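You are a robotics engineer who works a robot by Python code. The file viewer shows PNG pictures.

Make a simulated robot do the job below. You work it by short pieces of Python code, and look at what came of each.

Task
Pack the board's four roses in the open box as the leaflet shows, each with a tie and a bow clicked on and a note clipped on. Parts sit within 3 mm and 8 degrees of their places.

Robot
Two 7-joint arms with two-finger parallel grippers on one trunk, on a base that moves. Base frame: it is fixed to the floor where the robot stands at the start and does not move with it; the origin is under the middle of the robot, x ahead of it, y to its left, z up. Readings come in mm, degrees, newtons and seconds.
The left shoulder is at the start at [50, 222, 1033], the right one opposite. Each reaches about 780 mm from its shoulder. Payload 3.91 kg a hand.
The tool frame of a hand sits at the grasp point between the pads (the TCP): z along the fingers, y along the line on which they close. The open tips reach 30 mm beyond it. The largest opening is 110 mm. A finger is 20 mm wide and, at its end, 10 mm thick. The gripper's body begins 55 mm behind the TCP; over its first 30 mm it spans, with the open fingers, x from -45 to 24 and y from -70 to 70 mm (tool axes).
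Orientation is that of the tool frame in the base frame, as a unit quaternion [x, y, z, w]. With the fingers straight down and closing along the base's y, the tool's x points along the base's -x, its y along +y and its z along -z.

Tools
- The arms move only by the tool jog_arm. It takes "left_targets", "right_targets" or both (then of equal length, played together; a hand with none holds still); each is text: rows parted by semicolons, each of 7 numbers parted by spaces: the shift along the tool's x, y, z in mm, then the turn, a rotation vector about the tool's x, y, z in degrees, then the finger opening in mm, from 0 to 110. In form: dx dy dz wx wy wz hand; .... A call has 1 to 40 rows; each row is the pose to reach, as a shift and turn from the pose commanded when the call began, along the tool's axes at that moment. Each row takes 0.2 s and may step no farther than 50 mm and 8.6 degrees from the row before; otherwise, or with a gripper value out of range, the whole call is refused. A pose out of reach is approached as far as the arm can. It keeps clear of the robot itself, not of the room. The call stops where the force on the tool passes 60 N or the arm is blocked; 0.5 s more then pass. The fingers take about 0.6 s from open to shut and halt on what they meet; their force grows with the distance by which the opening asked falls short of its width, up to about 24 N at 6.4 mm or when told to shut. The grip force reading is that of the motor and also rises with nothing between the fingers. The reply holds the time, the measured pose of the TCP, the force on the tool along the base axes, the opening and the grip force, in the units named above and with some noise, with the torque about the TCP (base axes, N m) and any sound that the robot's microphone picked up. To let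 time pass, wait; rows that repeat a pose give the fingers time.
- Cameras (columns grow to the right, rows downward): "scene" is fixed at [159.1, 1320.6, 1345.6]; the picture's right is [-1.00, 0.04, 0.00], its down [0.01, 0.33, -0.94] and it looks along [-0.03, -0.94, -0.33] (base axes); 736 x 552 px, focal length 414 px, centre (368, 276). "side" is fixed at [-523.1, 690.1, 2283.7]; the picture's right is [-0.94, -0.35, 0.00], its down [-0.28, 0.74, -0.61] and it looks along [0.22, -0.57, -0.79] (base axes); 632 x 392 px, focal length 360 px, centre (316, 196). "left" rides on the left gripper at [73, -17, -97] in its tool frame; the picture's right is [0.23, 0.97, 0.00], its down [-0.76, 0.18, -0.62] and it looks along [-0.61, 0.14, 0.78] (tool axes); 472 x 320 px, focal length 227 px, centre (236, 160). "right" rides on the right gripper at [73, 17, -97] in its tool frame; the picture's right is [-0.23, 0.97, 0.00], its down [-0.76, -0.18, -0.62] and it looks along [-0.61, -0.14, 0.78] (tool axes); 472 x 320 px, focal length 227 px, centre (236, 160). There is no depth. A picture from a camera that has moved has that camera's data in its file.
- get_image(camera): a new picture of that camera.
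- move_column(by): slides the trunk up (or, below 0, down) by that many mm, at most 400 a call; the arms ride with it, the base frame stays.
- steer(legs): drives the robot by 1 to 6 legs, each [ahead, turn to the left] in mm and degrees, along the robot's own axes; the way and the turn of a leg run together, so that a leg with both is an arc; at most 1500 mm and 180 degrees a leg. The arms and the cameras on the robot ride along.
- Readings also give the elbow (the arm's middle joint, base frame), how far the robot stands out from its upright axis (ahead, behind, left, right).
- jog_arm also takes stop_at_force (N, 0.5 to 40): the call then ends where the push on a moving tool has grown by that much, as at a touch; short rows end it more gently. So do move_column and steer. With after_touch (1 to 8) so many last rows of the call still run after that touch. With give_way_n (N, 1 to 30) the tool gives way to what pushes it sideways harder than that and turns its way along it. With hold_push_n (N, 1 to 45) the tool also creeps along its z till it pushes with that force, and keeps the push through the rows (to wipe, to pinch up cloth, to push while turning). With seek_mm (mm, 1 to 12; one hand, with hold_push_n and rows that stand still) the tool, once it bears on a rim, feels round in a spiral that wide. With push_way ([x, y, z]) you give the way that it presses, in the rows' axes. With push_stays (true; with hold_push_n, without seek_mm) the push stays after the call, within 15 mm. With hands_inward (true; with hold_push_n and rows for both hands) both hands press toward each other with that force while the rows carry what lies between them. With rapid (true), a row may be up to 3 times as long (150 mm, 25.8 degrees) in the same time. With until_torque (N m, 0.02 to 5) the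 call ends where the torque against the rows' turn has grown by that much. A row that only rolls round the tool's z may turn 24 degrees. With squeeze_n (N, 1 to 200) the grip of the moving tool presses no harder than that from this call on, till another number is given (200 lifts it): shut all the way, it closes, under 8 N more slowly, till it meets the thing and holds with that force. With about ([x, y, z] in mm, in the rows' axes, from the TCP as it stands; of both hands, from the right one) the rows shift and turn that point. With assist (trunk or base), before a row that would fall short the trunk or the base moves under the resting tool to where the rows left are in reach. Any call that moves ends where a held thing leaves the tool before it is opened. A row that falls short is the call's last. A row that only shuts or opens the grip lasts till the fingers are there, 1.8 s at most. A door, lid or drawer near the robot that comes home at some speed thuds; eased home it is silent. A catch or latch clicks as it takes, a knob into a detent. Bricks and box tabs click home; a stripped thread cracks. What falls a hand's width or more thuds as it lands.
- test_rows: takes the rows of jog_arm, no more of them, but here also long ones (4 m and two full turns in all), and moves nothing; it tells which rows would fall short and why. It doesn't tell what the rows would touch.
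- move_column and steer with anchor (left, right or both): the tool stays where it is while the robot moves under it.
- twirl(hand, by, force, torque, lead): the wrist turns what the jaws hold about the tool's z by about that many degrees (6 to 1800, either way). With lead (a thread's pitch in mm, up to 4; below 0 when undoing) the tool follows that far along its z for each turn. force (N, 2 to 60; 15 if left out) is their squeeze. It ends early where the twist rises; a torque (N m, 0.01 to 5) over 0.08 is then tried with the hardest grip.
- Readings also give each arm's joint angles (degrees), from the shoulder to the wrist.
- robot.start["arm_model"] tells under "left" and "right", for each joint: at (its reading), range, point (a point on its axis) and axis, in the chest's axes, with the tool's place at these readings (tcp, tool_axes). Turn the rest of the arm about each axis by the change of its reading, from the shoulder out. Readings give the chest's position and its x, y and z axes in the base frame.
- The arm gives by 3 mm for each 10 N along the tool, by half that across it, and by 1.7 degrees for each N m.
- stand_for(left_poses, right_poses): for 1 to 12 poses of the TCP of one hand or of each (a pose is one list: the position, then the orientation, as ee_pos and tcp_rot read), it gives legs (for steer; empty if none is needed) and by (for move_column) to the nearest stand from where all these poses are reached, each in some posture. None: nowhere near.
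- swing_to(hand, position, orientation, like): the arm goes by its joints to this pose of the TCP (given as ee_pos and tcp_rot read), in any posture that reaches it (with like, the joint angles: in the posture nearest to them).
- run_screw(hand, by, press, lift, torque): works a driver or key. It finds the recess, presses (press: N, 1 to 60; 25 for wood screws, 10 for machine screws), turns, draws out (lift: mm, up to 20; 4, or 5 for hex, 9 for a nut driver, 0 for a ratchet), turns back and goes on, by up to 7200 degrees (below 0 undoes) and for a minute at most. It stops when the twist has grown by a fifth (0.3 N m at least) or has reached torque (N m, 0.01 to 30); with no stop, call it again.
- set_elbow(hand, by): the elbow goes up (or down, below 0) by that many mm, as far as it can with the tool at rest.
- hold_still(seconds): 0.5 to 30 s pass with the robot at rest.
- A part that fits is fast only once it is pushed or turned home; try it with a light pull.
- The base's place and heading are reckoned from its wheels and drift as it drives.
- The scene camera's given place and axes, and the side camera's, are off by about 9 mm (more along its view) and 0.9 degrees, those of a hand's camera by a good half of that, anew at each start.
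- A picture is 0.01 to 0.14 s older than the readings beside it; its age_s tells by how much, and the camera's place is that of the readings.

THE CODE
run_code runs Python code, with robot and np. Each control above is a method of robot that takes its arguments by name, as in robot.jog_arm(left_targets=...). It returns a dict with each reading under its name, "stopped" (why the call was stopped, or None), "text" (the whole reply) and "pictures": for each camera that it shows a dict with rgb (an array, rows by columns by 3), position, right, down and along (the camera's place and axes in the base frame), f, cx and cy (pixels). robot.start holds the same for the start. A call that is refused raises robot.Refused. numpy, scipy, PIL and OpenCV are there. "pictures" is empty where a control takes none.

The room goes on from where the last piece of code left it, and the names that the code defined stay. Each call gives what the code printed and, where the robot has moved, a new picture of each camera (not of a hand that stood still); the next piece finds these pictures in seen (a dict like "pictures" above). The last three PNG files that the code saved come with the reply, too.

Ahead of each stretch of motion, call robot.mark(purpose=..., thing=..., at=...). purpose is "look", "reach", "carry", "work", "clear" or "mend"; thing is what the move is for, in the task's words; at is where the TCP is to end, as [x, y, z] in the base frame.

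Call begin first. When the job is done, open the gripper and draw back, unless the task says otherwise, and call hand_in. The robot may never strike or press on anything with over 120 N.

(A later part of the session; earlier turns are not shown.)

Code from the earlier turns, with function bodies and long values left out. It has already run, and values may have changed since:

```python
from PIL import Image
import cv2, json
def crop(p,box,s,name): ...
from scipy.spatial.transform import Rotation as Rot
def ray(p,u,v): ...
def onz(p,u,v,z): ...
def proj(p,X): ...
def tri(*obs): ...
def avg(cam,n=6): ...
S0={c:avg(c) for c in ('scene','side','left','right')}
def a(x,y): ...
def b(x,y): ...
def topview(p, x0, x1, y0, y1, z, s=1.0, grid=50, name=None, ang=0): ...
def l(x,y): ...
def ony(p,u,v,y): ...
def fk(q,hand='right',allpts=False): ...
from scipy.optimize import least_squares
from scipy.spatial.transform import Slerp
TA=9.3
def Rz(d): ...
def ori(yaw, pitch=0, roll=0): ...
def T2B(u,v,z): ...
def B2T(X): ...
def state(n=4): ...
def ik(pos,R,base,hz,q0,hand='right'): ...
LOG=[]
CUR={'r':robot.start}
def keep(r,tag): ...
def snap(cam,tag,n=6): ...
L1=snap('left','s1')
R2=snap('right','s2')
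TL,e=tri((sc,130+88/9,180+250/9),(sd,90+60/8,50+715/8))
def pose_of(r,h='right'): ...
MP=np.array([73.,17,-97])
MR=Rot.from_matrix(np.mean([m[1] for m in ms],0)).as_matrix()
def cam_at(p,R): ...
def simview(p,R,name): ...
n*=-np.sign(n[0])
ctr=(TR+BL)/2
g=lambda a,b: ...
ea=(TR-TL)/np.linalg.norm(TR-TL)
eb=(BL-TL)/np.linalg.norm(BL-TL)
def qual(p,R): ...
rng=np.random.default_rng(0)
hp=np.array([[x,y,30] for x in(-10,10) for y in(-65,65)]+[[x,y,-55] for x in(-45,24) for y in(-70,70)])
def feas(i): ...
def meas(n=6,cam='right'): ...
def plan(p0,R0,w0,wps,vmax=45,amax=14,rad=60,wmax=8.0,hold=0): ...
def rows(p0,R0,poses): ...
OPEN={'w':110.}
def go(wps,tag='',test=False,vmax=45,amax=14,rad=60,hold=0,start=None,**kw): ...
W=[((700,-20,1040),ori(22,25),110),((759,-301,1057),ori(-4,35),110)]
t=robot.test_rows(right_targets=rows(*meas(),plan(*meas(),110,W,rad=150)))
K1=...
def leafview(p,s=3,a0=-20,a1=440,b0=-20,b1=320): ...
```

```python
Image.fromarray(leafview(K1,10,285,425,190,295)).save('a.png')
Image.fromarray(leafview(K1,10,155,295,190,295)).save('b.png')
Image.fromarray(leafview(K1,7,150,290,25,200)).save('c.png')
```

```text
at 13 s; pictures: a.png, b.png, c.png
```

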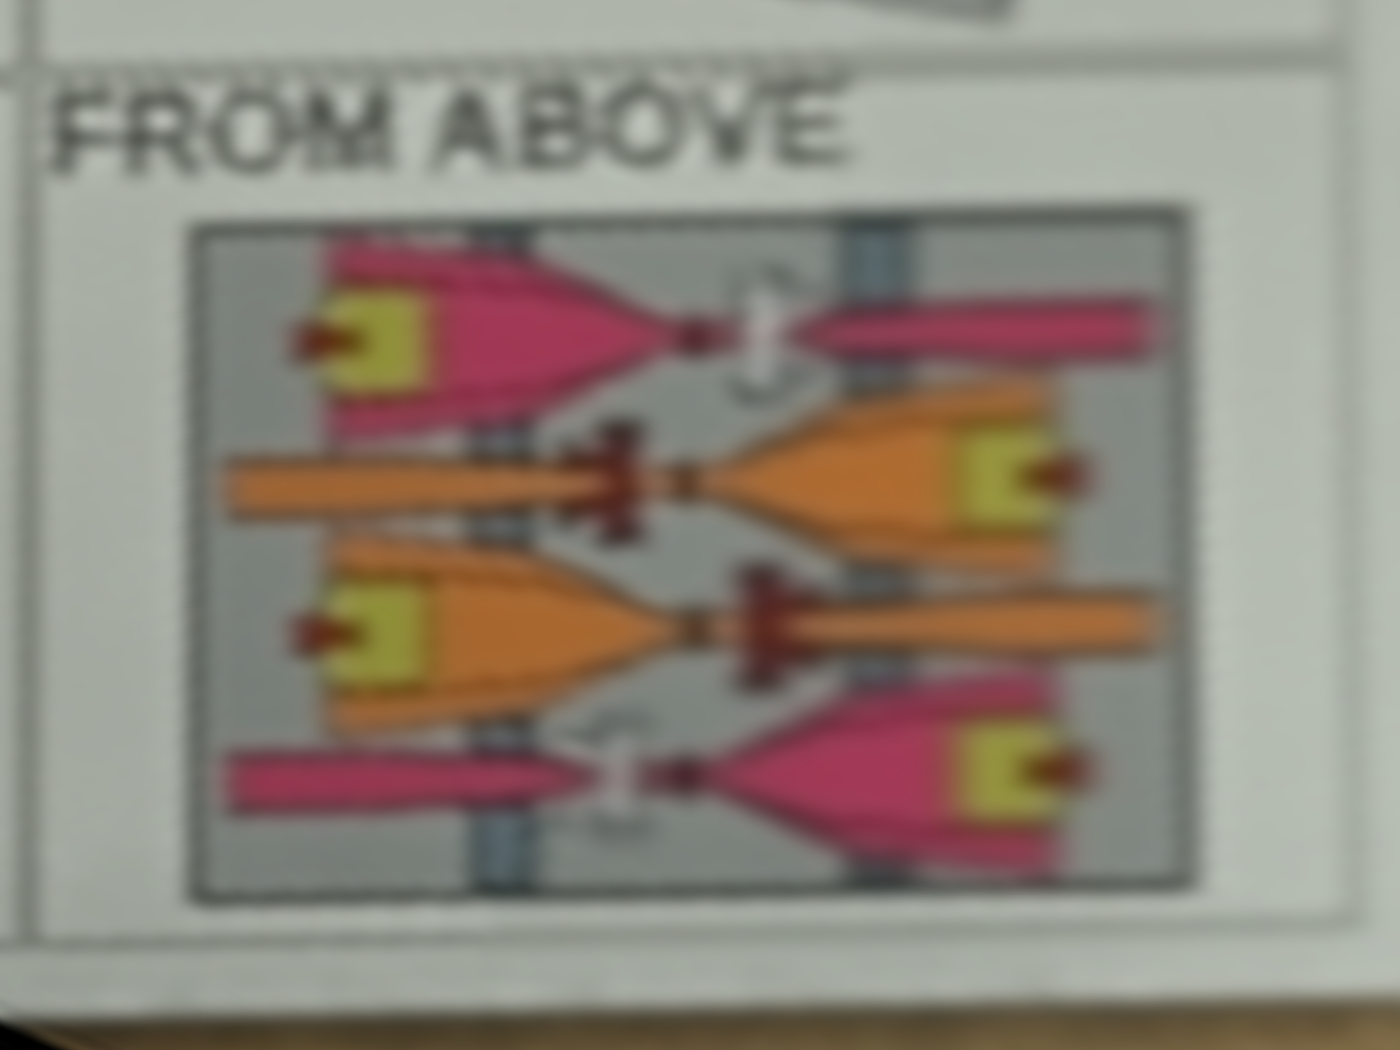

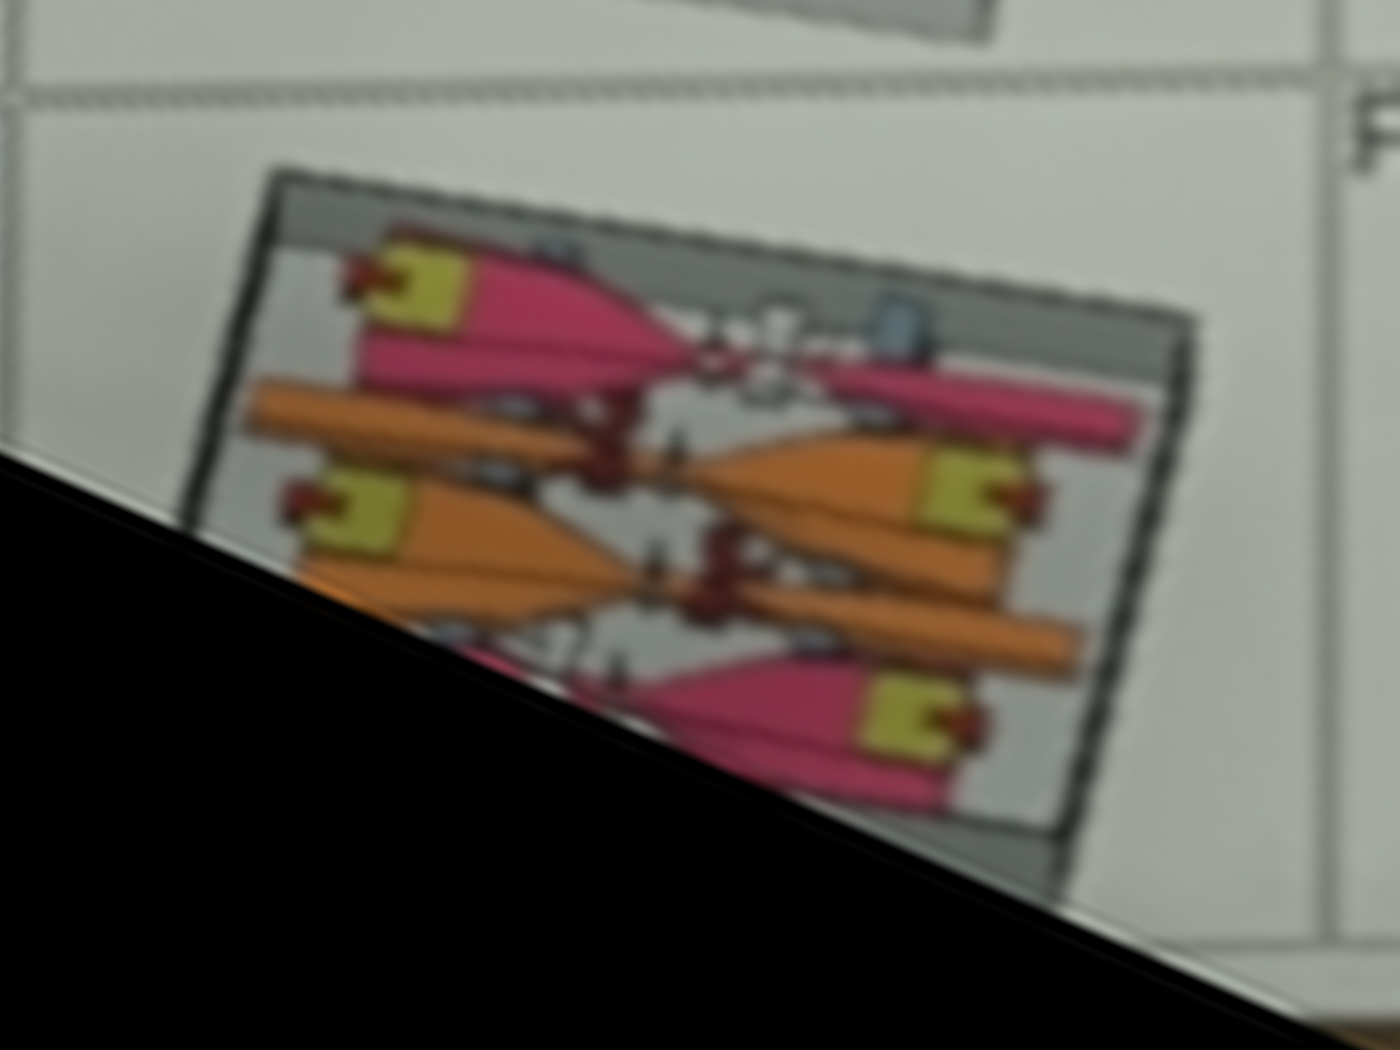

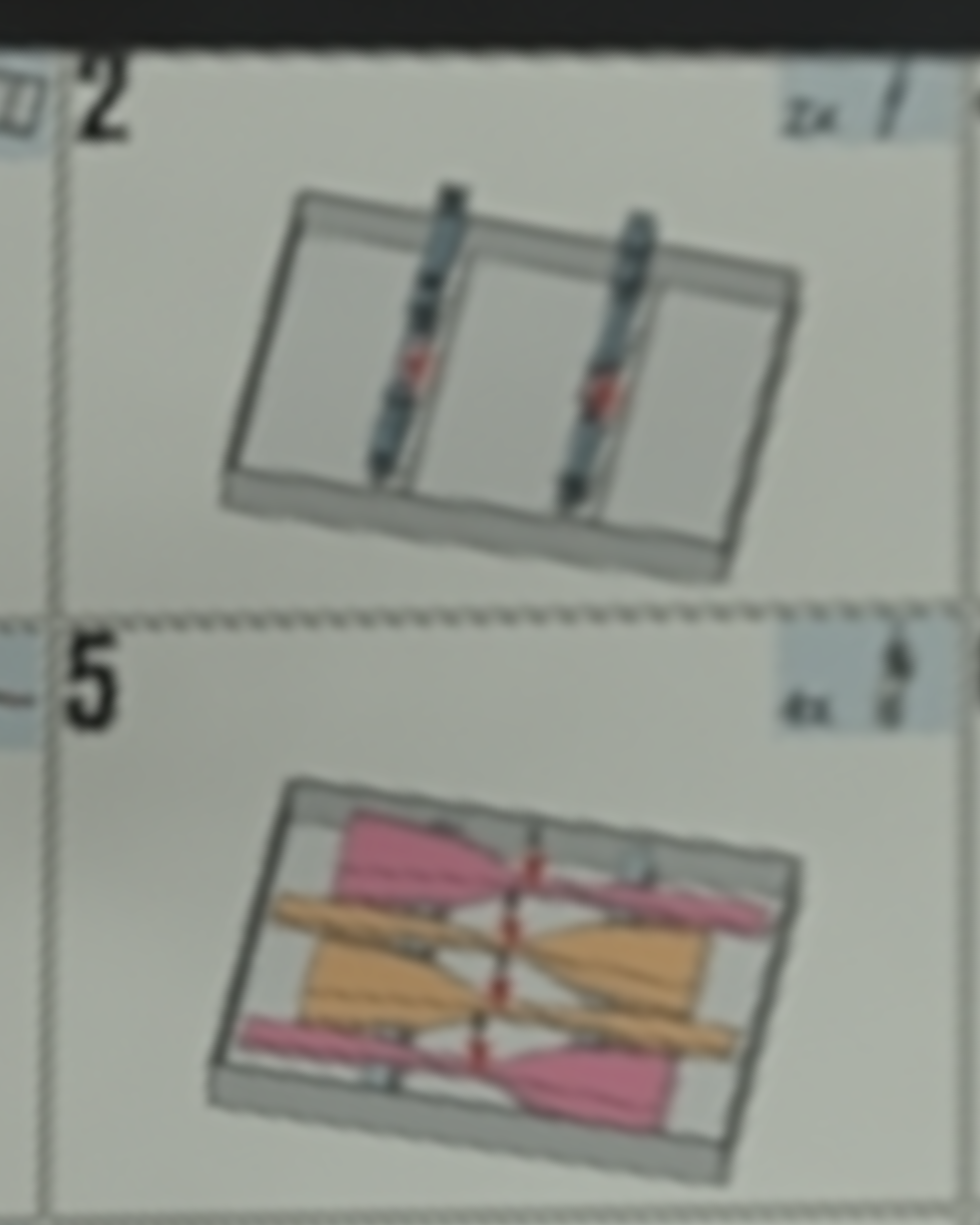

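```python
A_,B_=np.meshgrid(np.linspace(0,1,5),np.linspace(0,1,5))
def pan(a0,a1,b0,b1): return TL+(a0+(a1-a0)*A_.ravel())[:,None]*ea+(b0+(b1-b0)*B_.ravel())[:,None]*eb
PP=np.array([pan(42,140,210,280),pan(170,275,208,280),pan(303,405,210,282),pan(310,400,125,195)])
C=[]
for i in range(60000):
    yw,pit,ro=rng.uniform(-40,5),rng.uniform(15,70),rng.uniform(-25,25)
    R=ori(yw,pit,ro); cp=ctr+n*rng.uniform(150,260)+ea*rng.uniform(-200,160)+eb*rng.uniform(0,170); p=cp-R@MP
    pts=p+hp@R.T
    if ((pts-ctr)@n).min()<30 or pts[:,2].min()<865 or cp[2]<880: continue
    C.append((p,R,qual(p,R),(yw,pit,ro)))
Q=np.array([c[2] for c in C]); print(len(C))
qn=np.array(CUR['r']['right_joint angles'])
for name,score in [('both',np.minimum(Q[:,0].mean(1)*(Q[:,0]>0).mean(1)**2,Q[:,2].min(1)*1.0)),('9',Q[:,2].min(1)),('7',Q[:,0].min(1))]:
    print(name);k=0
    for i in np.argsort(-score)[:150]:
        ok,q=feas(i)
        if ok:
            print('  ',i,C[i][0],np.round(C[i][3]),np.round(q),Q[i].mean(1),(Q[i]>0).mean(1)); k+=1
            if k>=4: break
```

```text
42559
both
   41204 [ 747.46 -278.37 1002.84] [ 4. 28. -6.] [ 114.  120.  -83.  103. -114.   96. -157.] [1.09 0.92 0.74 0.22] [0.92 1.   1.   0.32]
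   21064 [ 726.67 -270.5  1032.61] [ 2. 30.  1.] [ 117.  122.  -78.  106. -109.  100. -156.] [0.93 0.85 0.72 0.27] [0.92 1.   1.   0.4 ]
   370 [ 752.04 -256.76  999.89] [ 3. 24. -4.] [ 113.  116.  -84.  101. -111.   99. -154.] [1.07 0.81 0.71 0.28] [0.96 0.92 1.   0.4 ]
   34745 [ 720.52 -335.72 1016.02] [ 3. 31. -5.] [ 116.  128.  -77.  104. -114.   97. -166.] [0.95 0.9  0.73 0.4 ] [0.84 1.   1.   0.56]
9
   27226 [ 737.3  -428.96  952.19] [-1. 67. 18.] [  64.  140. -109.   85. -144.  -32. -108.] [0.29 0.91 1.31 0.67] [0.24 0.72 1.   0.8 ]
   31873 [ 753.96 -499.23  919.31] [ 4. 57. 14.] [  63.  126. -119.   56. -152.  -49.  -92.] [0.19 1.01 1.21 0.68] [0.16 0.84 1.   0.76]
   9304 [ 749.8  -499.3   927.04] [ 2. 59. 17.] [  66.  127. -119.   56. -152.  -51.  -94.] [0.22 0.95 1.21 0.85] [0.2 0.8 1.  1. ]
   14968 [ 747.64 -509.38  934.04] [-4. 61. 20.] [  66.  128. -120.   56. -150.  -50.  -93.] [0.09 0.76 1.22 0.84] [0.08 0.64 1.   1.  ]
7
   11734 [ 739.16 -173.43  965.95] [ 2. 52. 16.] [ 117.  134. -100.  123. -118.   57. -148.] [1.49 0.21 0.   0.  ] [1.   0.16 0.   0.  ]
   25409 [ 748.23 -223.82  974.23] [-5. 37. 24.] [ 129.  130.  -95.  107. -102.   78. -160.] [1.3  0.66 0.   0.  ] [1.   0.52 0.   0.  ]
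   22198 [ 746.86 -252.99  942.81] [ 3. 46.  7.] [ 119.  137.  -98.  114. -116.   64. -159.] [1.39 0.98 0.17 0.15] [1.   0.8  0.16 0.16]
   22231 [ 736.38 -222.55  951.06] [ 0. 53. 17.] [ 124.  141. -100.  119. -114.   58. -161.] [1.39 0.78 0.   0.  ] [1.  0.6 0.  0. ]
at 13 s; pictures: none, as the robot has not moved
```

```python
robot.mark(purpose='look',thing='leaflet',at=[745,-272,995])
W=[((745,-272,995),ori(3,28,-6),110)]
def ok(W,**k):
    p0,R0=meas(); t=robot.test_rows(right_targets=rows(p0,R0,plan(p0,R0,OPEN['w'],W,**k)))['text']
    if 'every row' not in t: print('TEST:',t)
    return 'every row' in t
if ok(W):
    r=go(W,'look2'); K2=snap('right','leaf2',16)
    Image.fromarray(leafview(K2)).save('a.png')
    Image.fromarray(leafview(K2,10,20,160,190,295)).save('b.png')
    Image.fromarray(leafview(K2,10,155,295,190,295)).save('c.png')
```

```text
look2 | stopped: None | t 14.8
  R [745.8, -269.6, 993.6] [-0.012, 0.969, -0.044, 0.243] F [0.4, -0.9, 0.0] T [0.03, -0.02, -0.02] w 109.9 g 0.1 q [112.5, 120.3, -84.7, 105.2, -114.3, 94.7, -153.2]
   ["right joints allow a turn about the tool's z of: [340.0, -20.0]", 'stops so far: 1']
at 15 s; pictures: scene, right, side, a.png, b.png, c.png
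```

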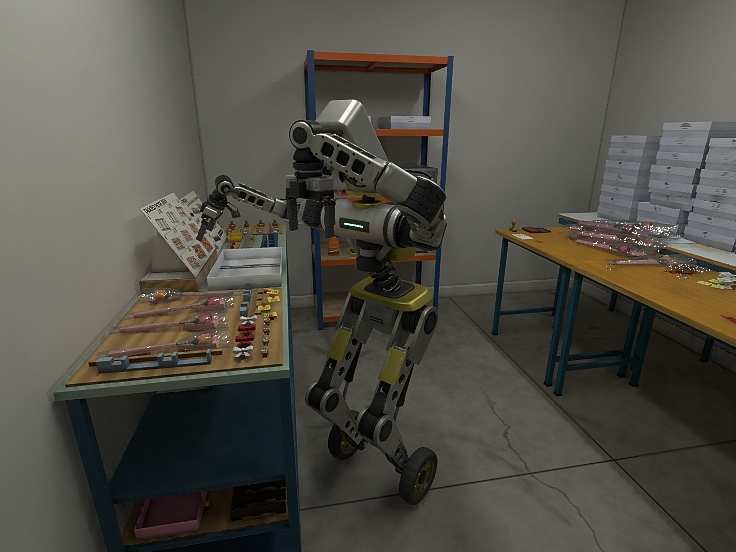

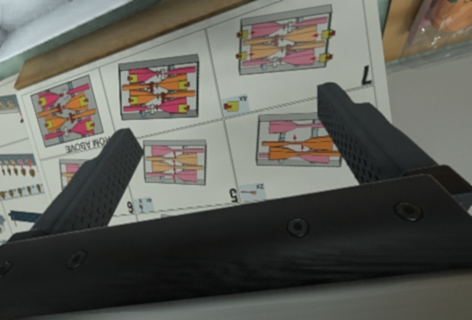

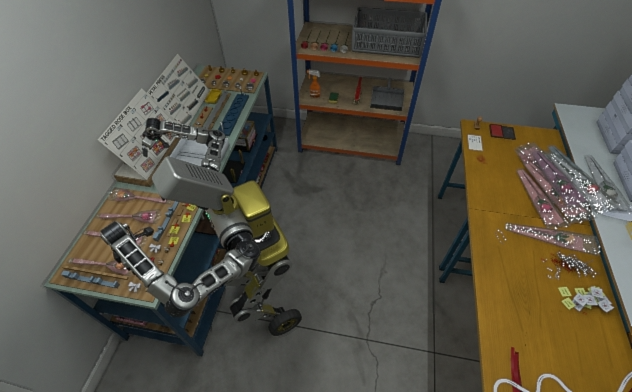

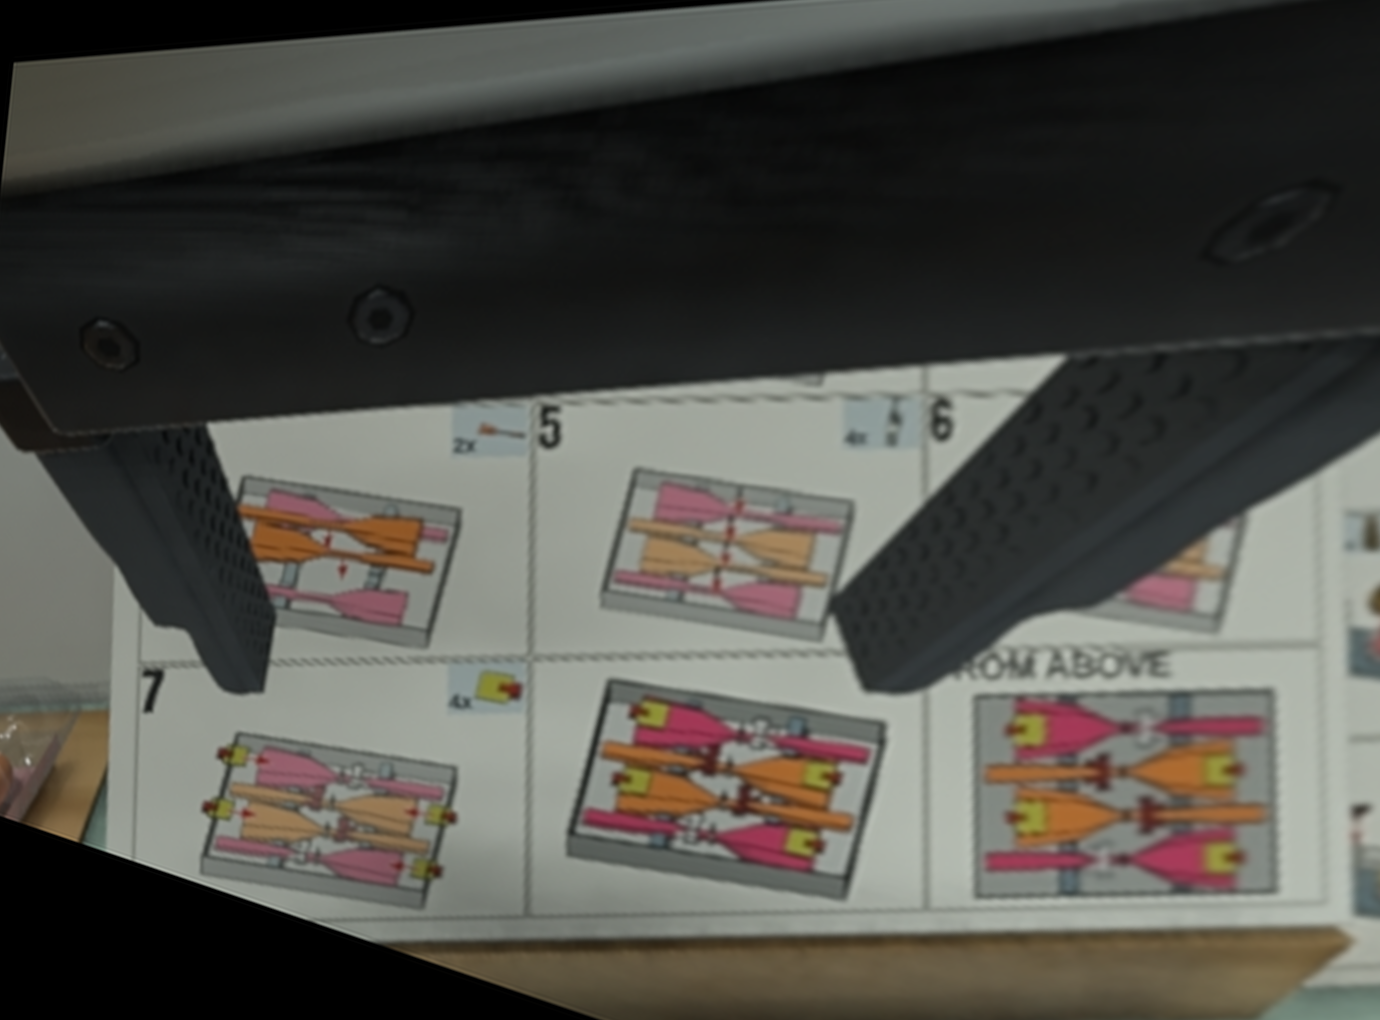

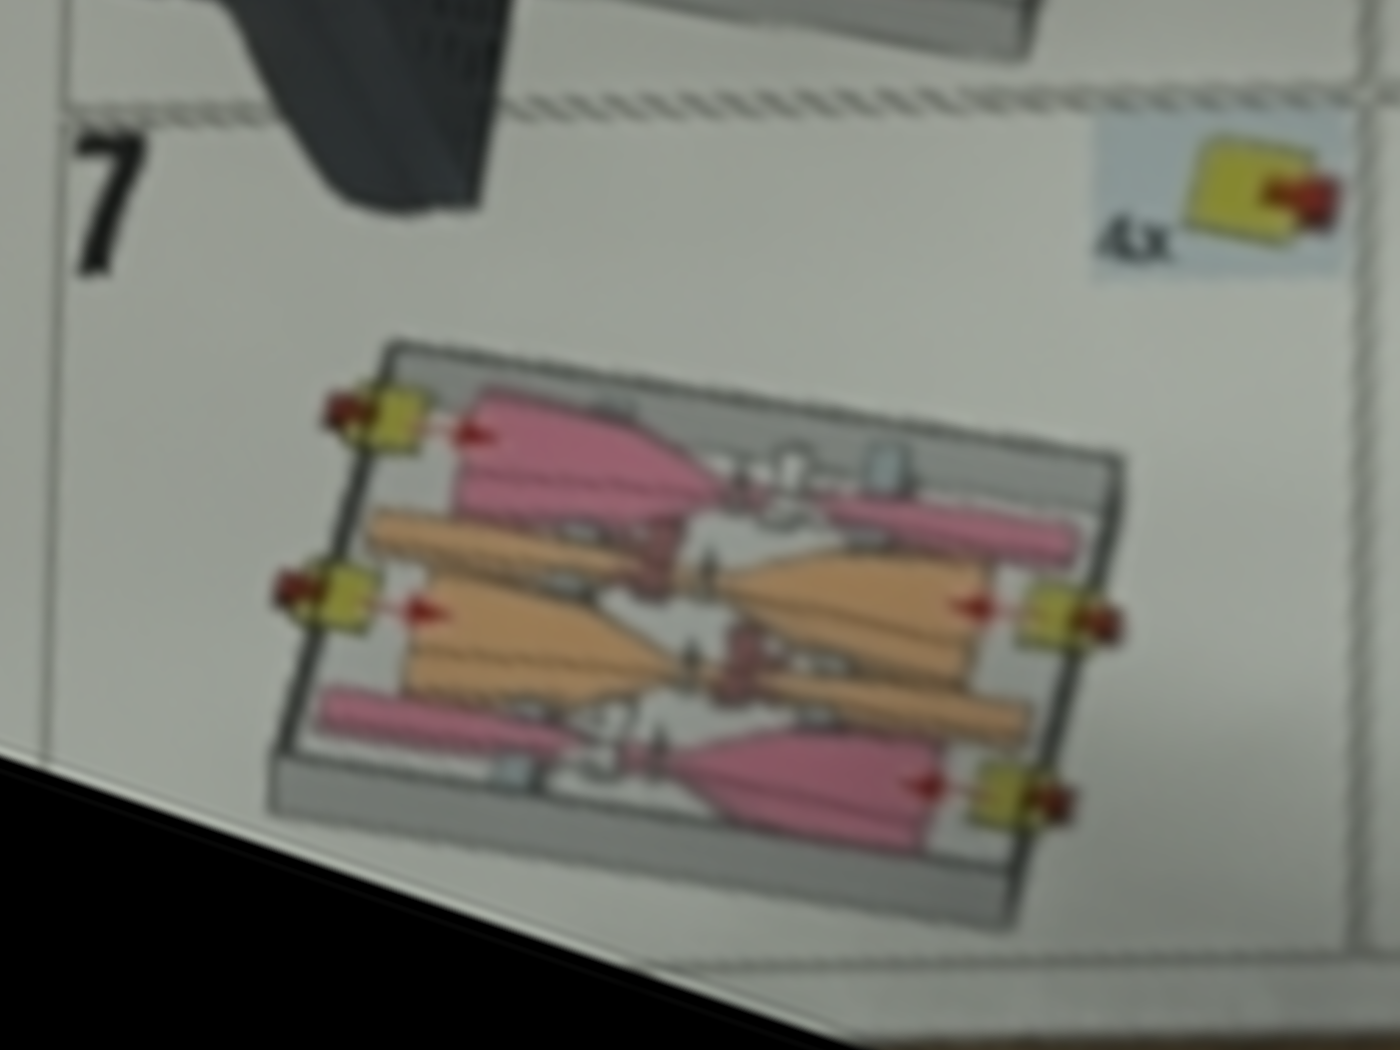

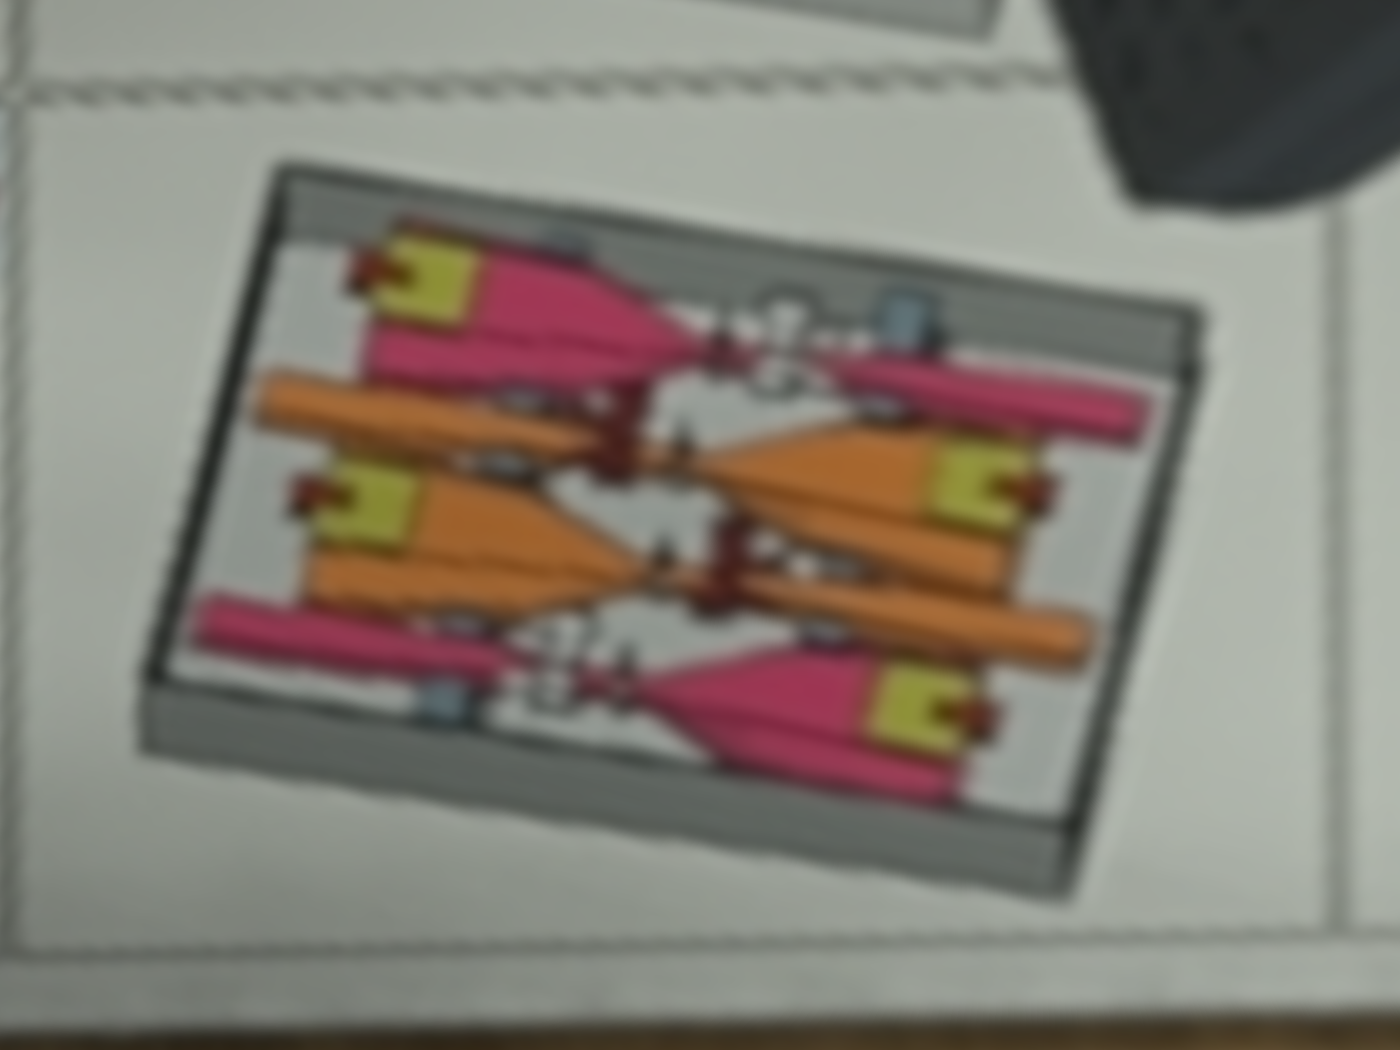

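```python
def toolcam(mp=None,mr=None):
    mp=MP if mp is None else mp; mr=MR if mr is None else mr
    return dict(position=mp,right=mr[:,0],down=mr[:,1],along=mr[:,2],f=227.1,cx=236.,cy=160.)
def zoom(p,box,s,name=None,pts=None,lines=None,ticks=10,gamma=1.0):
    rgb=p['rgb'] if isinstance(p,dict) else p
    x0,y0,x1,y1=box
    U,V=np.meshgrid(x0+(np.arange(int((x1-x0)*s))+.5)/s-.5,y0+(np.arange(int((y1-y0)*s))+.5)/s-.5)
    im=cv2.remap(rgb,U.astype(np.float32),V.astype(np.float32),cv2.INTER_CUBIC)
    if gamma!=1: im=(255*(im/255.)**gamma).astype(np.uint8)
    f=lambda q:(int(round((q[0]-x0)*s*16-8)),int(round((q[1]-y0)*s*16-8)))
    if ticks:
        for u in range(int(np.ceil(x0/ticks)*ticks),int(x1),ticks): cv2.line(im,(int((u-x0)*s),0),(int((u-x0)*s),6),(0,255,255),1); cv2.putText(im,str(u),(int((u-x0)*s)-10,18),0,.35,(0,255,255),1)
        for v in range(int(np.ceil(y0/ticks)*ticks),int(y1),ticks): cv2.line(im,(0,int((v-y0)*s)),(6,int((v-y0)*s)),(0,255,255),1); cv2.putText(im,str(v),(8,int((v-y0)*s)+4),0,.35,(0,255,255),1)
    for q in (pts if pts is not None else []): cv2.circle(im,f(q),32,(0,255,0),-1,cv2.LINE_AA,4)
    for l in (lines or []):
        for a_,b_ in zip(l[:-1],l[1:]): cv2.line(im,f(a_),f(b_),(0,255,0),1,cv2.LINE_AA,4)
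    if name: Image.fromarray(im).save(name)
    return im
def finger_lines(w,c):
    L=[]
    for s in(-1,1):
        y=s*w/2; y2=s*(w/2+10)
        L.append(proj(c,[[10,y,-55],[10,y,30],[-10,y,30],[-10,y,-55]])); L.append(proj(c,[[10,y,30],[10,y2,30],[10,y2,5]]))
    return L
zoom(K2,(20,110,170,240),8,'a.png',lines=finger_lines(110,toolcam()),gamma=.6)
zoom(K2,(300,70,460,200),8,'b.png',lines=finger_lines(110,toolcam()),gamma=.6)
```

```text
at 15 s; pictures: a.png, b.png
```

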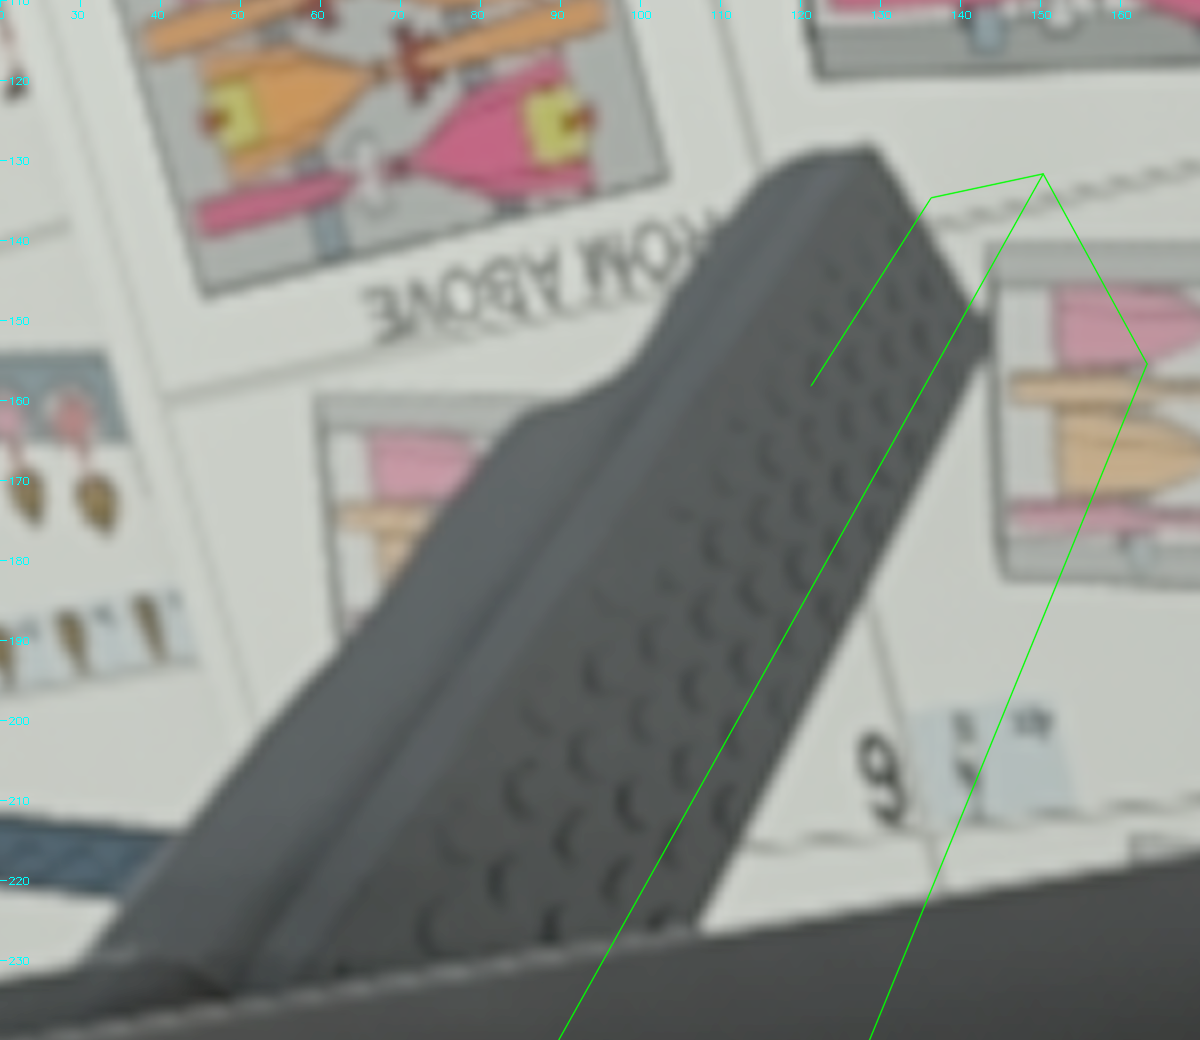

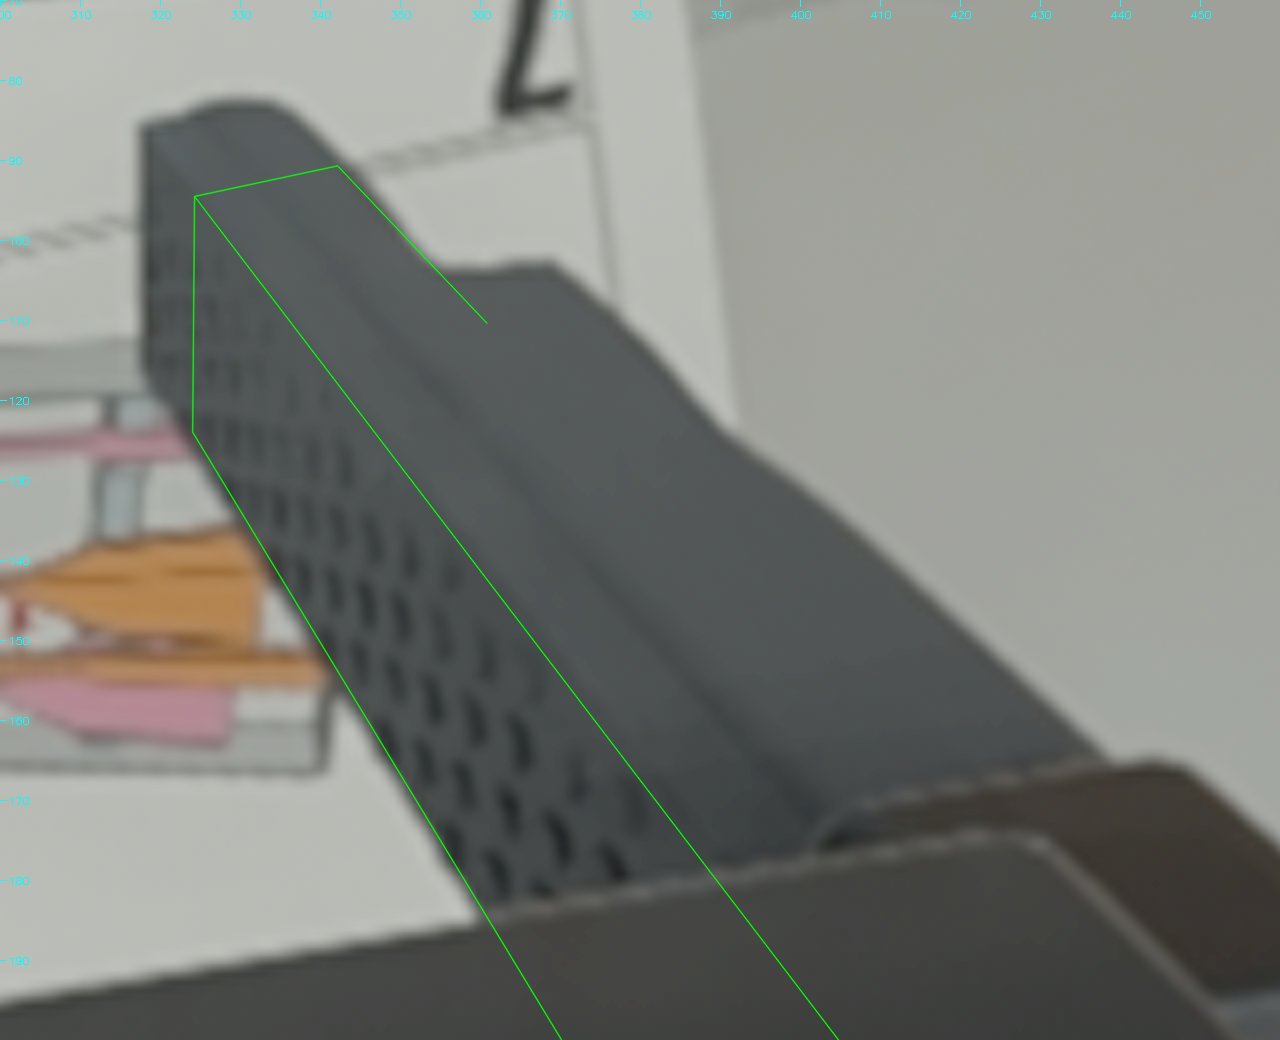

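```python
from scipy.ndimage import map_coordinates
def gray(p): return p['rgb'].astype(float)@np.array([.3,.5,.2])
def edge_pts(G,a,b,n=12,h=3.0,sign=0,t0=.1,t1=.9):
    a=np.array(a,float);b=np.array(b,float);d=(b-a)/np.linalg.norm(b-a);nn=np.array([-d[1],d[0]]);out=[]
    ts=np.arange(-h,h+.01,.1)
    for t in np.linspace(t0,t1,n):
        c=a+(b-a)*t; q=c+ts[:,None]*nn
        v=np.mean([map_coordinates(G,[q[:,1]-.5+k*d[1],q[:,0]-.5+k*d[0]],order=3,mode='nearest') for k in(-.7,0,.7)],0)
        gr=np.gradient(v); gr=np.abs(gr) if sign==0 else gr*sign
        k=np.argmax(gr); w=np.clip(gr-.5*gr[k],0,None); w[np.abs(ts-ts[k])>1.5]=0
        if w.sum()>0: out.append(c+nn*(w@ts)/w.sum())
    return np.array(out)
E=[]
for K in (K1,K2):
    G=gray(K)
    E+=[(edge_pts(G,(129.3,127.6),(143.7,151.2),8,2.5,t0=.15,t1=.75),[10,-55,30],[-10,-55,30]),
        (edge_pts(G,(143.7,151.2),(107.3,226),16,2.5,t0=.15),[-10,-55,30],[-10,-55,-30]),
        (edge_pts(G,(317.5,85.6),(317.6,117),8,2.5,t0=.15,t1=.8),[10,55,30],[-10,55,30]),
        (edge_pts(G,(317.6,117),(360,184.8),16,2.5),[-10,55,30],[-10,55,-30])]
FP=[((129.3,127.6),[10,-55,30]),((317.5,85.6),[10,55,30])]
def mount(x): return MP+x[:3],Rot.from_rotvec(np.radians(x[3:6])).as_matrix()@MR
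def linedist(c,pts,A,B):
    a_,b_=proj(c,[A,B]); d=(b_-a_)/np.linalg.norm(b_-a_); return (pts-a_)@np.array([-d[1],d[0]])
def fres(x):
    c=toolcam(*mount(x)); r=[]
    for pts,A,B in E: r+=list(linedist(c,pts,A,B)/0.3/np.sqrt(len(pts)/2))
    for uv,X in FP: r+=list((proj(c,X)-uv)/0.5)
    return np.array(r)
s=least_squares(lambda x:np.r_[fres(x),x[:3]/4,x[3:]/0.6],np.zeros(6),loss='soft_l1'); print(s.x, np.sqrt(np.diag(np.linalg.inv(s.jac.T@s.jac))))
c=toolcam(*mount(s.x))
for pts,A,B in E: print(np.round(linedist(c,pts,A,B),1))
print([proj(c,X)-uv for uv,X in FP])
s2=least_squares(lambda x:np.r_[fres(x),x[:3]/40,x[3:]/6],np.zeros(6),loss='soft_l1'); print(s2.x,s2.cost,s.cost)
XM=s.x
```

```text
[-10.79   4.07   7.63  -0.79   0.17  -0.16] [0.53 0.84 0.4  0.23 0.32 0.28]
[ 0.  -0.1  0.1 -0.1 -0.  -0.  -0.1  0. ]
[ 0.2  0.3  0.3  0.3  0.1  0.2  0.2 -0.6 -0.2  0.   0.  -0.2 -0.  -0.1 -0.1 -0.1]
[0.  0.  0.  0.1 0.  0.1 0.1 0. ]
[-0.5 -0.3 -0.5 -0.3 -0.2 -0.2 -0.2 -0.2  0.1 -0.   0.1 -0.  -0.1 -0.  -0.1  0.2]
[ 0.  -0.   0.1 -0.1  0.   0.  -0.1  0. ]
[ 0.4  0.3  0.3  0.3  0.3  0.2  0.1  0.2  0.1  0.1  0.   0.  -0.  -0.  -0.  -0.1]
[0.  0.1 0.1 0.2 0.1 0.1 0.1 0.1]
[-0.4 -0.2 -0.3 -0.5 -0.  -0.2 -0.2 -0.2  0.3  2.3 -0.2  0.  -0.1  0.  -0.1  0.2]
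[array([-0.51, -1.07]), array([-0.19, -1.32])]
[-10.86   3.88   7.52  -0.84   0.24  -0.22] 7.96428536385906 12.125707302747841
at 15 s; pictures: none, as the robot has not moved
```

```python
ML=np.array([73.,-17,-97])
MRL=Rot.from_matrix([pose_of(q['r'],'left')[1].T@np.array([q['right'],q['down'],q['along']]).T for q in LOG if q['cam']=='left']).mean().as_matrix()
zoom(L1,(10,90,170,225),7,'a.png',lines=finger_lines(110,toolcam(ML,MRL)),gamma=.6)
zoom(L1,(290,130,440,265),7,'b.png',lines=finger_lines(110,toolcam(ML,MRL)),gamma=.6)
```

```text
at 15 s; pictures: a.png, b.png
```

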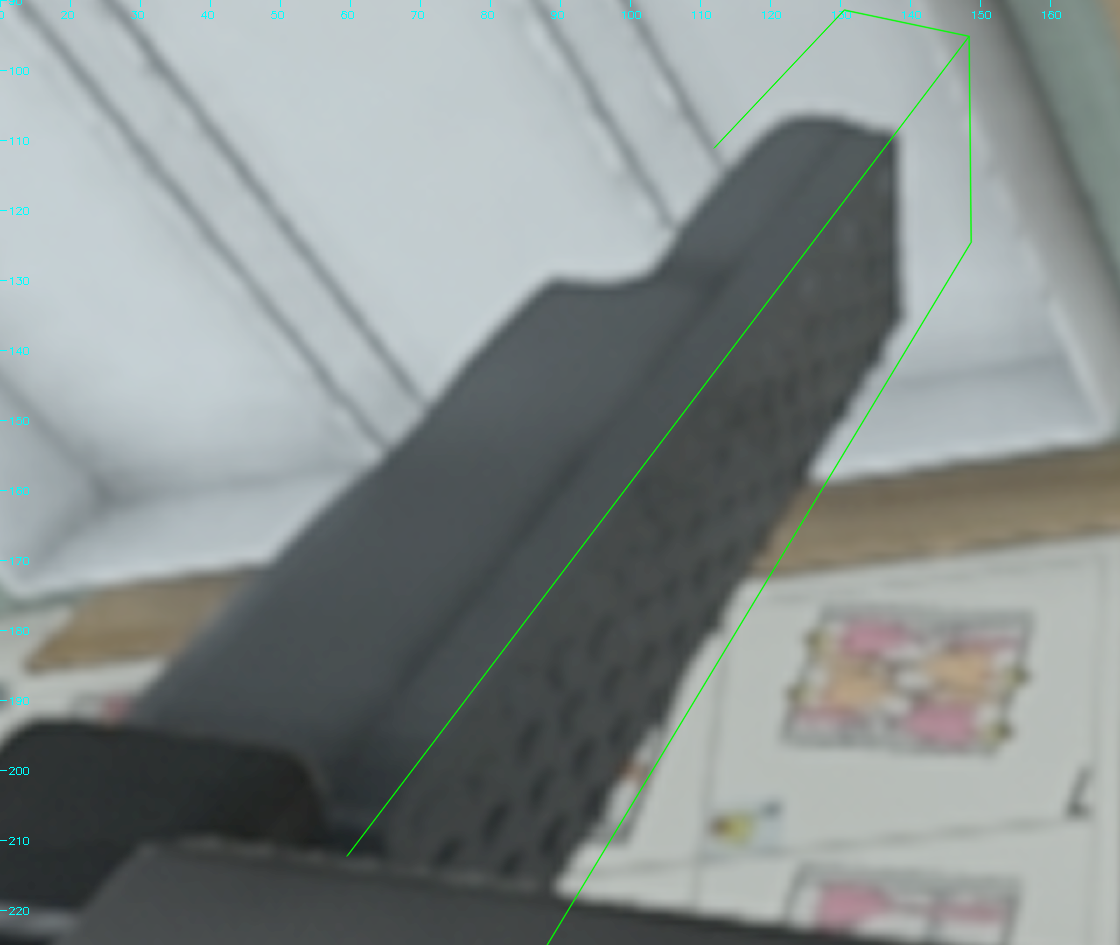

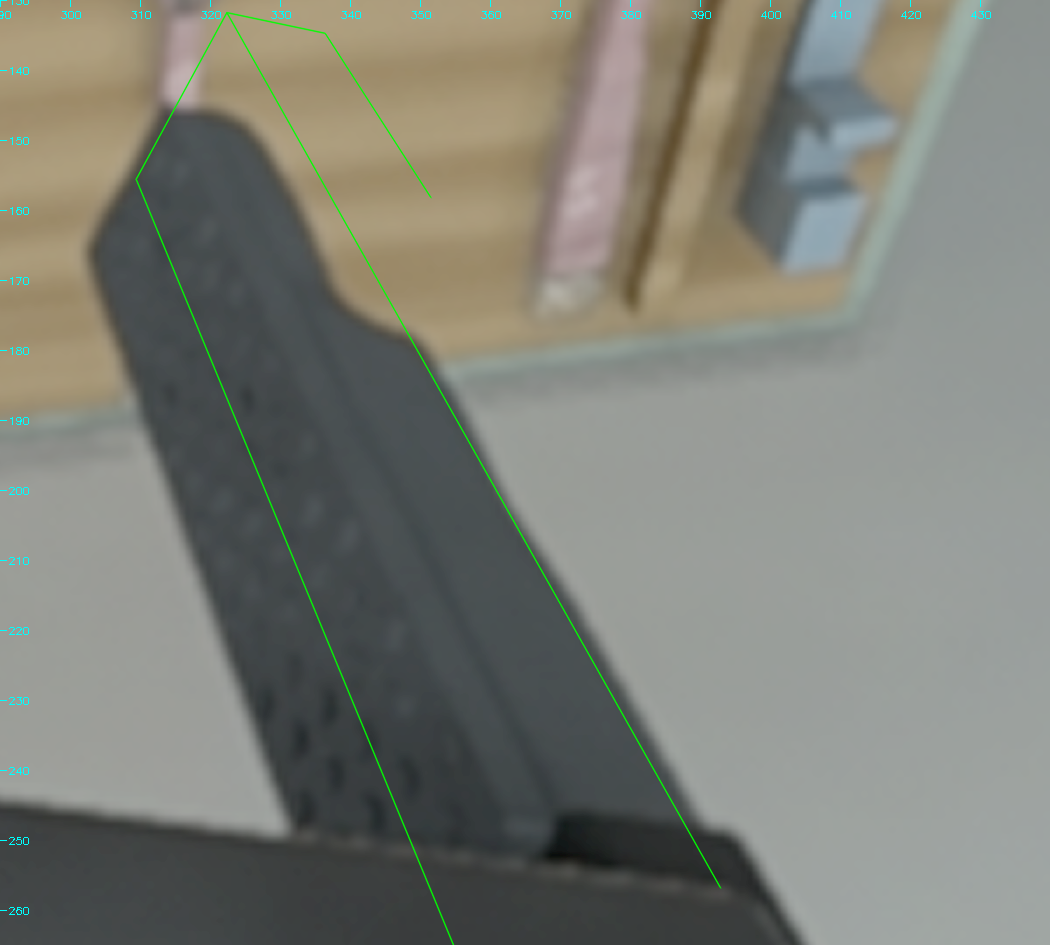

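```python
EL=[]
G=gray(L1)
EL+=[(edge_pts(G,(138,109),(138.5,135.5),8,2.5,t0=.15,t1=.8),[10,-55,30],[-10,-55,30]),
     (edge_pts(G,(138.5,135.5),(89,216),16,2.5),[-10,-55,30],[-10,-55,-30]),
     (edge_pts(G,(313.2,145),(302.3,166),8,2.5,t0=.2,t1=.8),[10,55,30],[-10,55,30]),
     (edge_pts(G,(302.3,166),(331.5,249),16,2.5),[-10,55,30],[-10,55,-30])]
FPL=[((138,108.8),[10,-55,30]),((313.2,145),[10,55,30])]
def mountL(x): return ML+x[:3],Rot.from_rotvec(np.radians(x[3:6])).as_matrix()@MRL
def fresL(x):
    c=toolcam(*mountL(x)); r=[]
    for pts,A,B in EL: r+=list(linedist(c,pts,A,B)/0.3/np.sqrt(len(pts)/2))
    for uv,X in FPL: r+=list((proj(c,X)-uv)/0.5)
    return np.array(r)
s=least_squares(lambda x:np.r_[fresL(x),x[:3]/5,x[3:]/0.6],np.zeros(6),loss='soft_l1'); XL=s.x; print(XL,s.cost)
def hand_of(q):
    mp,mr=(MP,MR) if q['cam']=='right' else (ML,MRL)
    Cm=Rot.from_matrix(np.array([q['right'],q['down'],q['along']]).T).as_matrix(); R=Cm@mr.T
    return q['position']-R@mp,R
def fix(q,x=None):
    p,R=hand_of(q); mp,mr=(mount(XM if x is None else x) if q['cam']=='right' else mountL(XL if x is None else x)); Cm=R@mr
    o=dict(q); o.update(position=p+R@mp,right=Cm[:,0],down=Cm[:,1],along=Cm[:,2]); return o
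L,Rr=fix(S0['left']),fix(S0['right'])
def l(x,y): return (L,x/2.5,y/2.5)
def r_(x,y): return (Rr,x/2.5,y/2.5)
for nme,A,B in [('board',(150,102),(657,212)),('note1',(240,158),(735,226)),('note2',(352,161),(835,180)),('note3',(465,212),(941,178)),('note4',(546,185),(1026,115)),
  ('clip1',(243,203),(739,259)),('clip2',(312,167),(801,202)),('clip3',(428,213),(906,197)),('clip4',(585,184),(1074,96)),
  ('block1',(232,224),(724,285)),('tie1',(625,205),(1131,95)),('bow1',(622,283),(1123,178)),('rackend',(545,305),(1041,235)),('boxcorner',(50,122),(630,252))]:
    X,e=tri(l(*A),r_(*B)); print(nme,X,B2T(X),e)
def tview(p,u0,u1,v0,v1,z,s=1.0,grid=50,name=None):
    im=topview(p,u0+403,u1+403,v0,v1,z,s,0,None,TA)
    if grid:
        for gu in np.arange(np.ceil(u0/grid)*grid,u1,grid):
            r=int((u1-gu)*s); cv2.putText(im,'%d'%gu,(2,r+4),0,0.4,(0,255,0),1)
            for gv in np.arange(np.ceil(v0/grid)*grid,v1,grid): cv2.circle(im,(int((v1-gv)*s),r),1,(0,255,0),-1)
        for gv in np.arange(np.ceil(v0/grid)*grid,v1,grid): cv2.putText(im,'%d'%gv,(int((v1-gv)*s)-12,12),0,0.4,(0,255,0),1)
    if name: Image.fromarray(im).save(name)
    return im
tview(fix(R2),-30,560,-300,380,790,2,name='a.png'); tview(fix(L1),-30,560,-300,380,790,2,name='b.png'); tview(fix(S0['left']),-30,560,-300,380,790,2,name='c.png')
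```

```text
[ 5.15  3.48  4.54 -0.25  0.78 -0.17] 6.883868692287882
board [ 453.1  -170.75  772.98] [  16.55 -241.73  772.98] [1.1, 1.1]
note1 [ 473.55 -112.83  783.53] [  46.09 -187.87  783.53] [1.8, 1.8]
note2 [455.67 -37.55 786.06] [  40.61 -110.69  786.06] [0.3, 0.3]
note3 [473.15  40.53 785.4 ] [ 70.48 -36.46 785.4 ] [0.0, 0.0]
note4 [441.61  93.75 783.96] [ 47.95  21.16 783.96] [0.1, 0.1]
clip1 [ 501.88 -112.4   787.78] [  74.12 -192.02  787.78] [0.4, 0.4]
clip2 [465.29 -63.26 788.63] [  45.95 -137.62  788.63] [0.6, 0.6]
clip3 [479.88  15.06 787.9 ] [ 73.   -62.69 787.9 ] [0.9, 0.9]
clip4 [433.82 119.87 789.  ] [ 44.49  48.19 789.  ] [0.5, 0.5]
block1 [ 523.98 -125.45  782.33] [  93.82 -208.48  782.33] [1.7, 1.7]
tie1 [438.03 149.15 800.07] [ 53.38  76.4  800.07] [0.6, 0.6]
bow1 [496.18 162.73 799.57] [112.95  80.4  799.57] [1.2, 1.2]
rackend [523.93 109.2  807.41] [131.7   23.1  807.41] [1.7, 1.7]
boxcorner [ 459.36 -197.16  825.06] [  18.46 -268.8   825.06] [0.1, 0.1]
at 15 s; pictures: a.png, b.png, c.png
```

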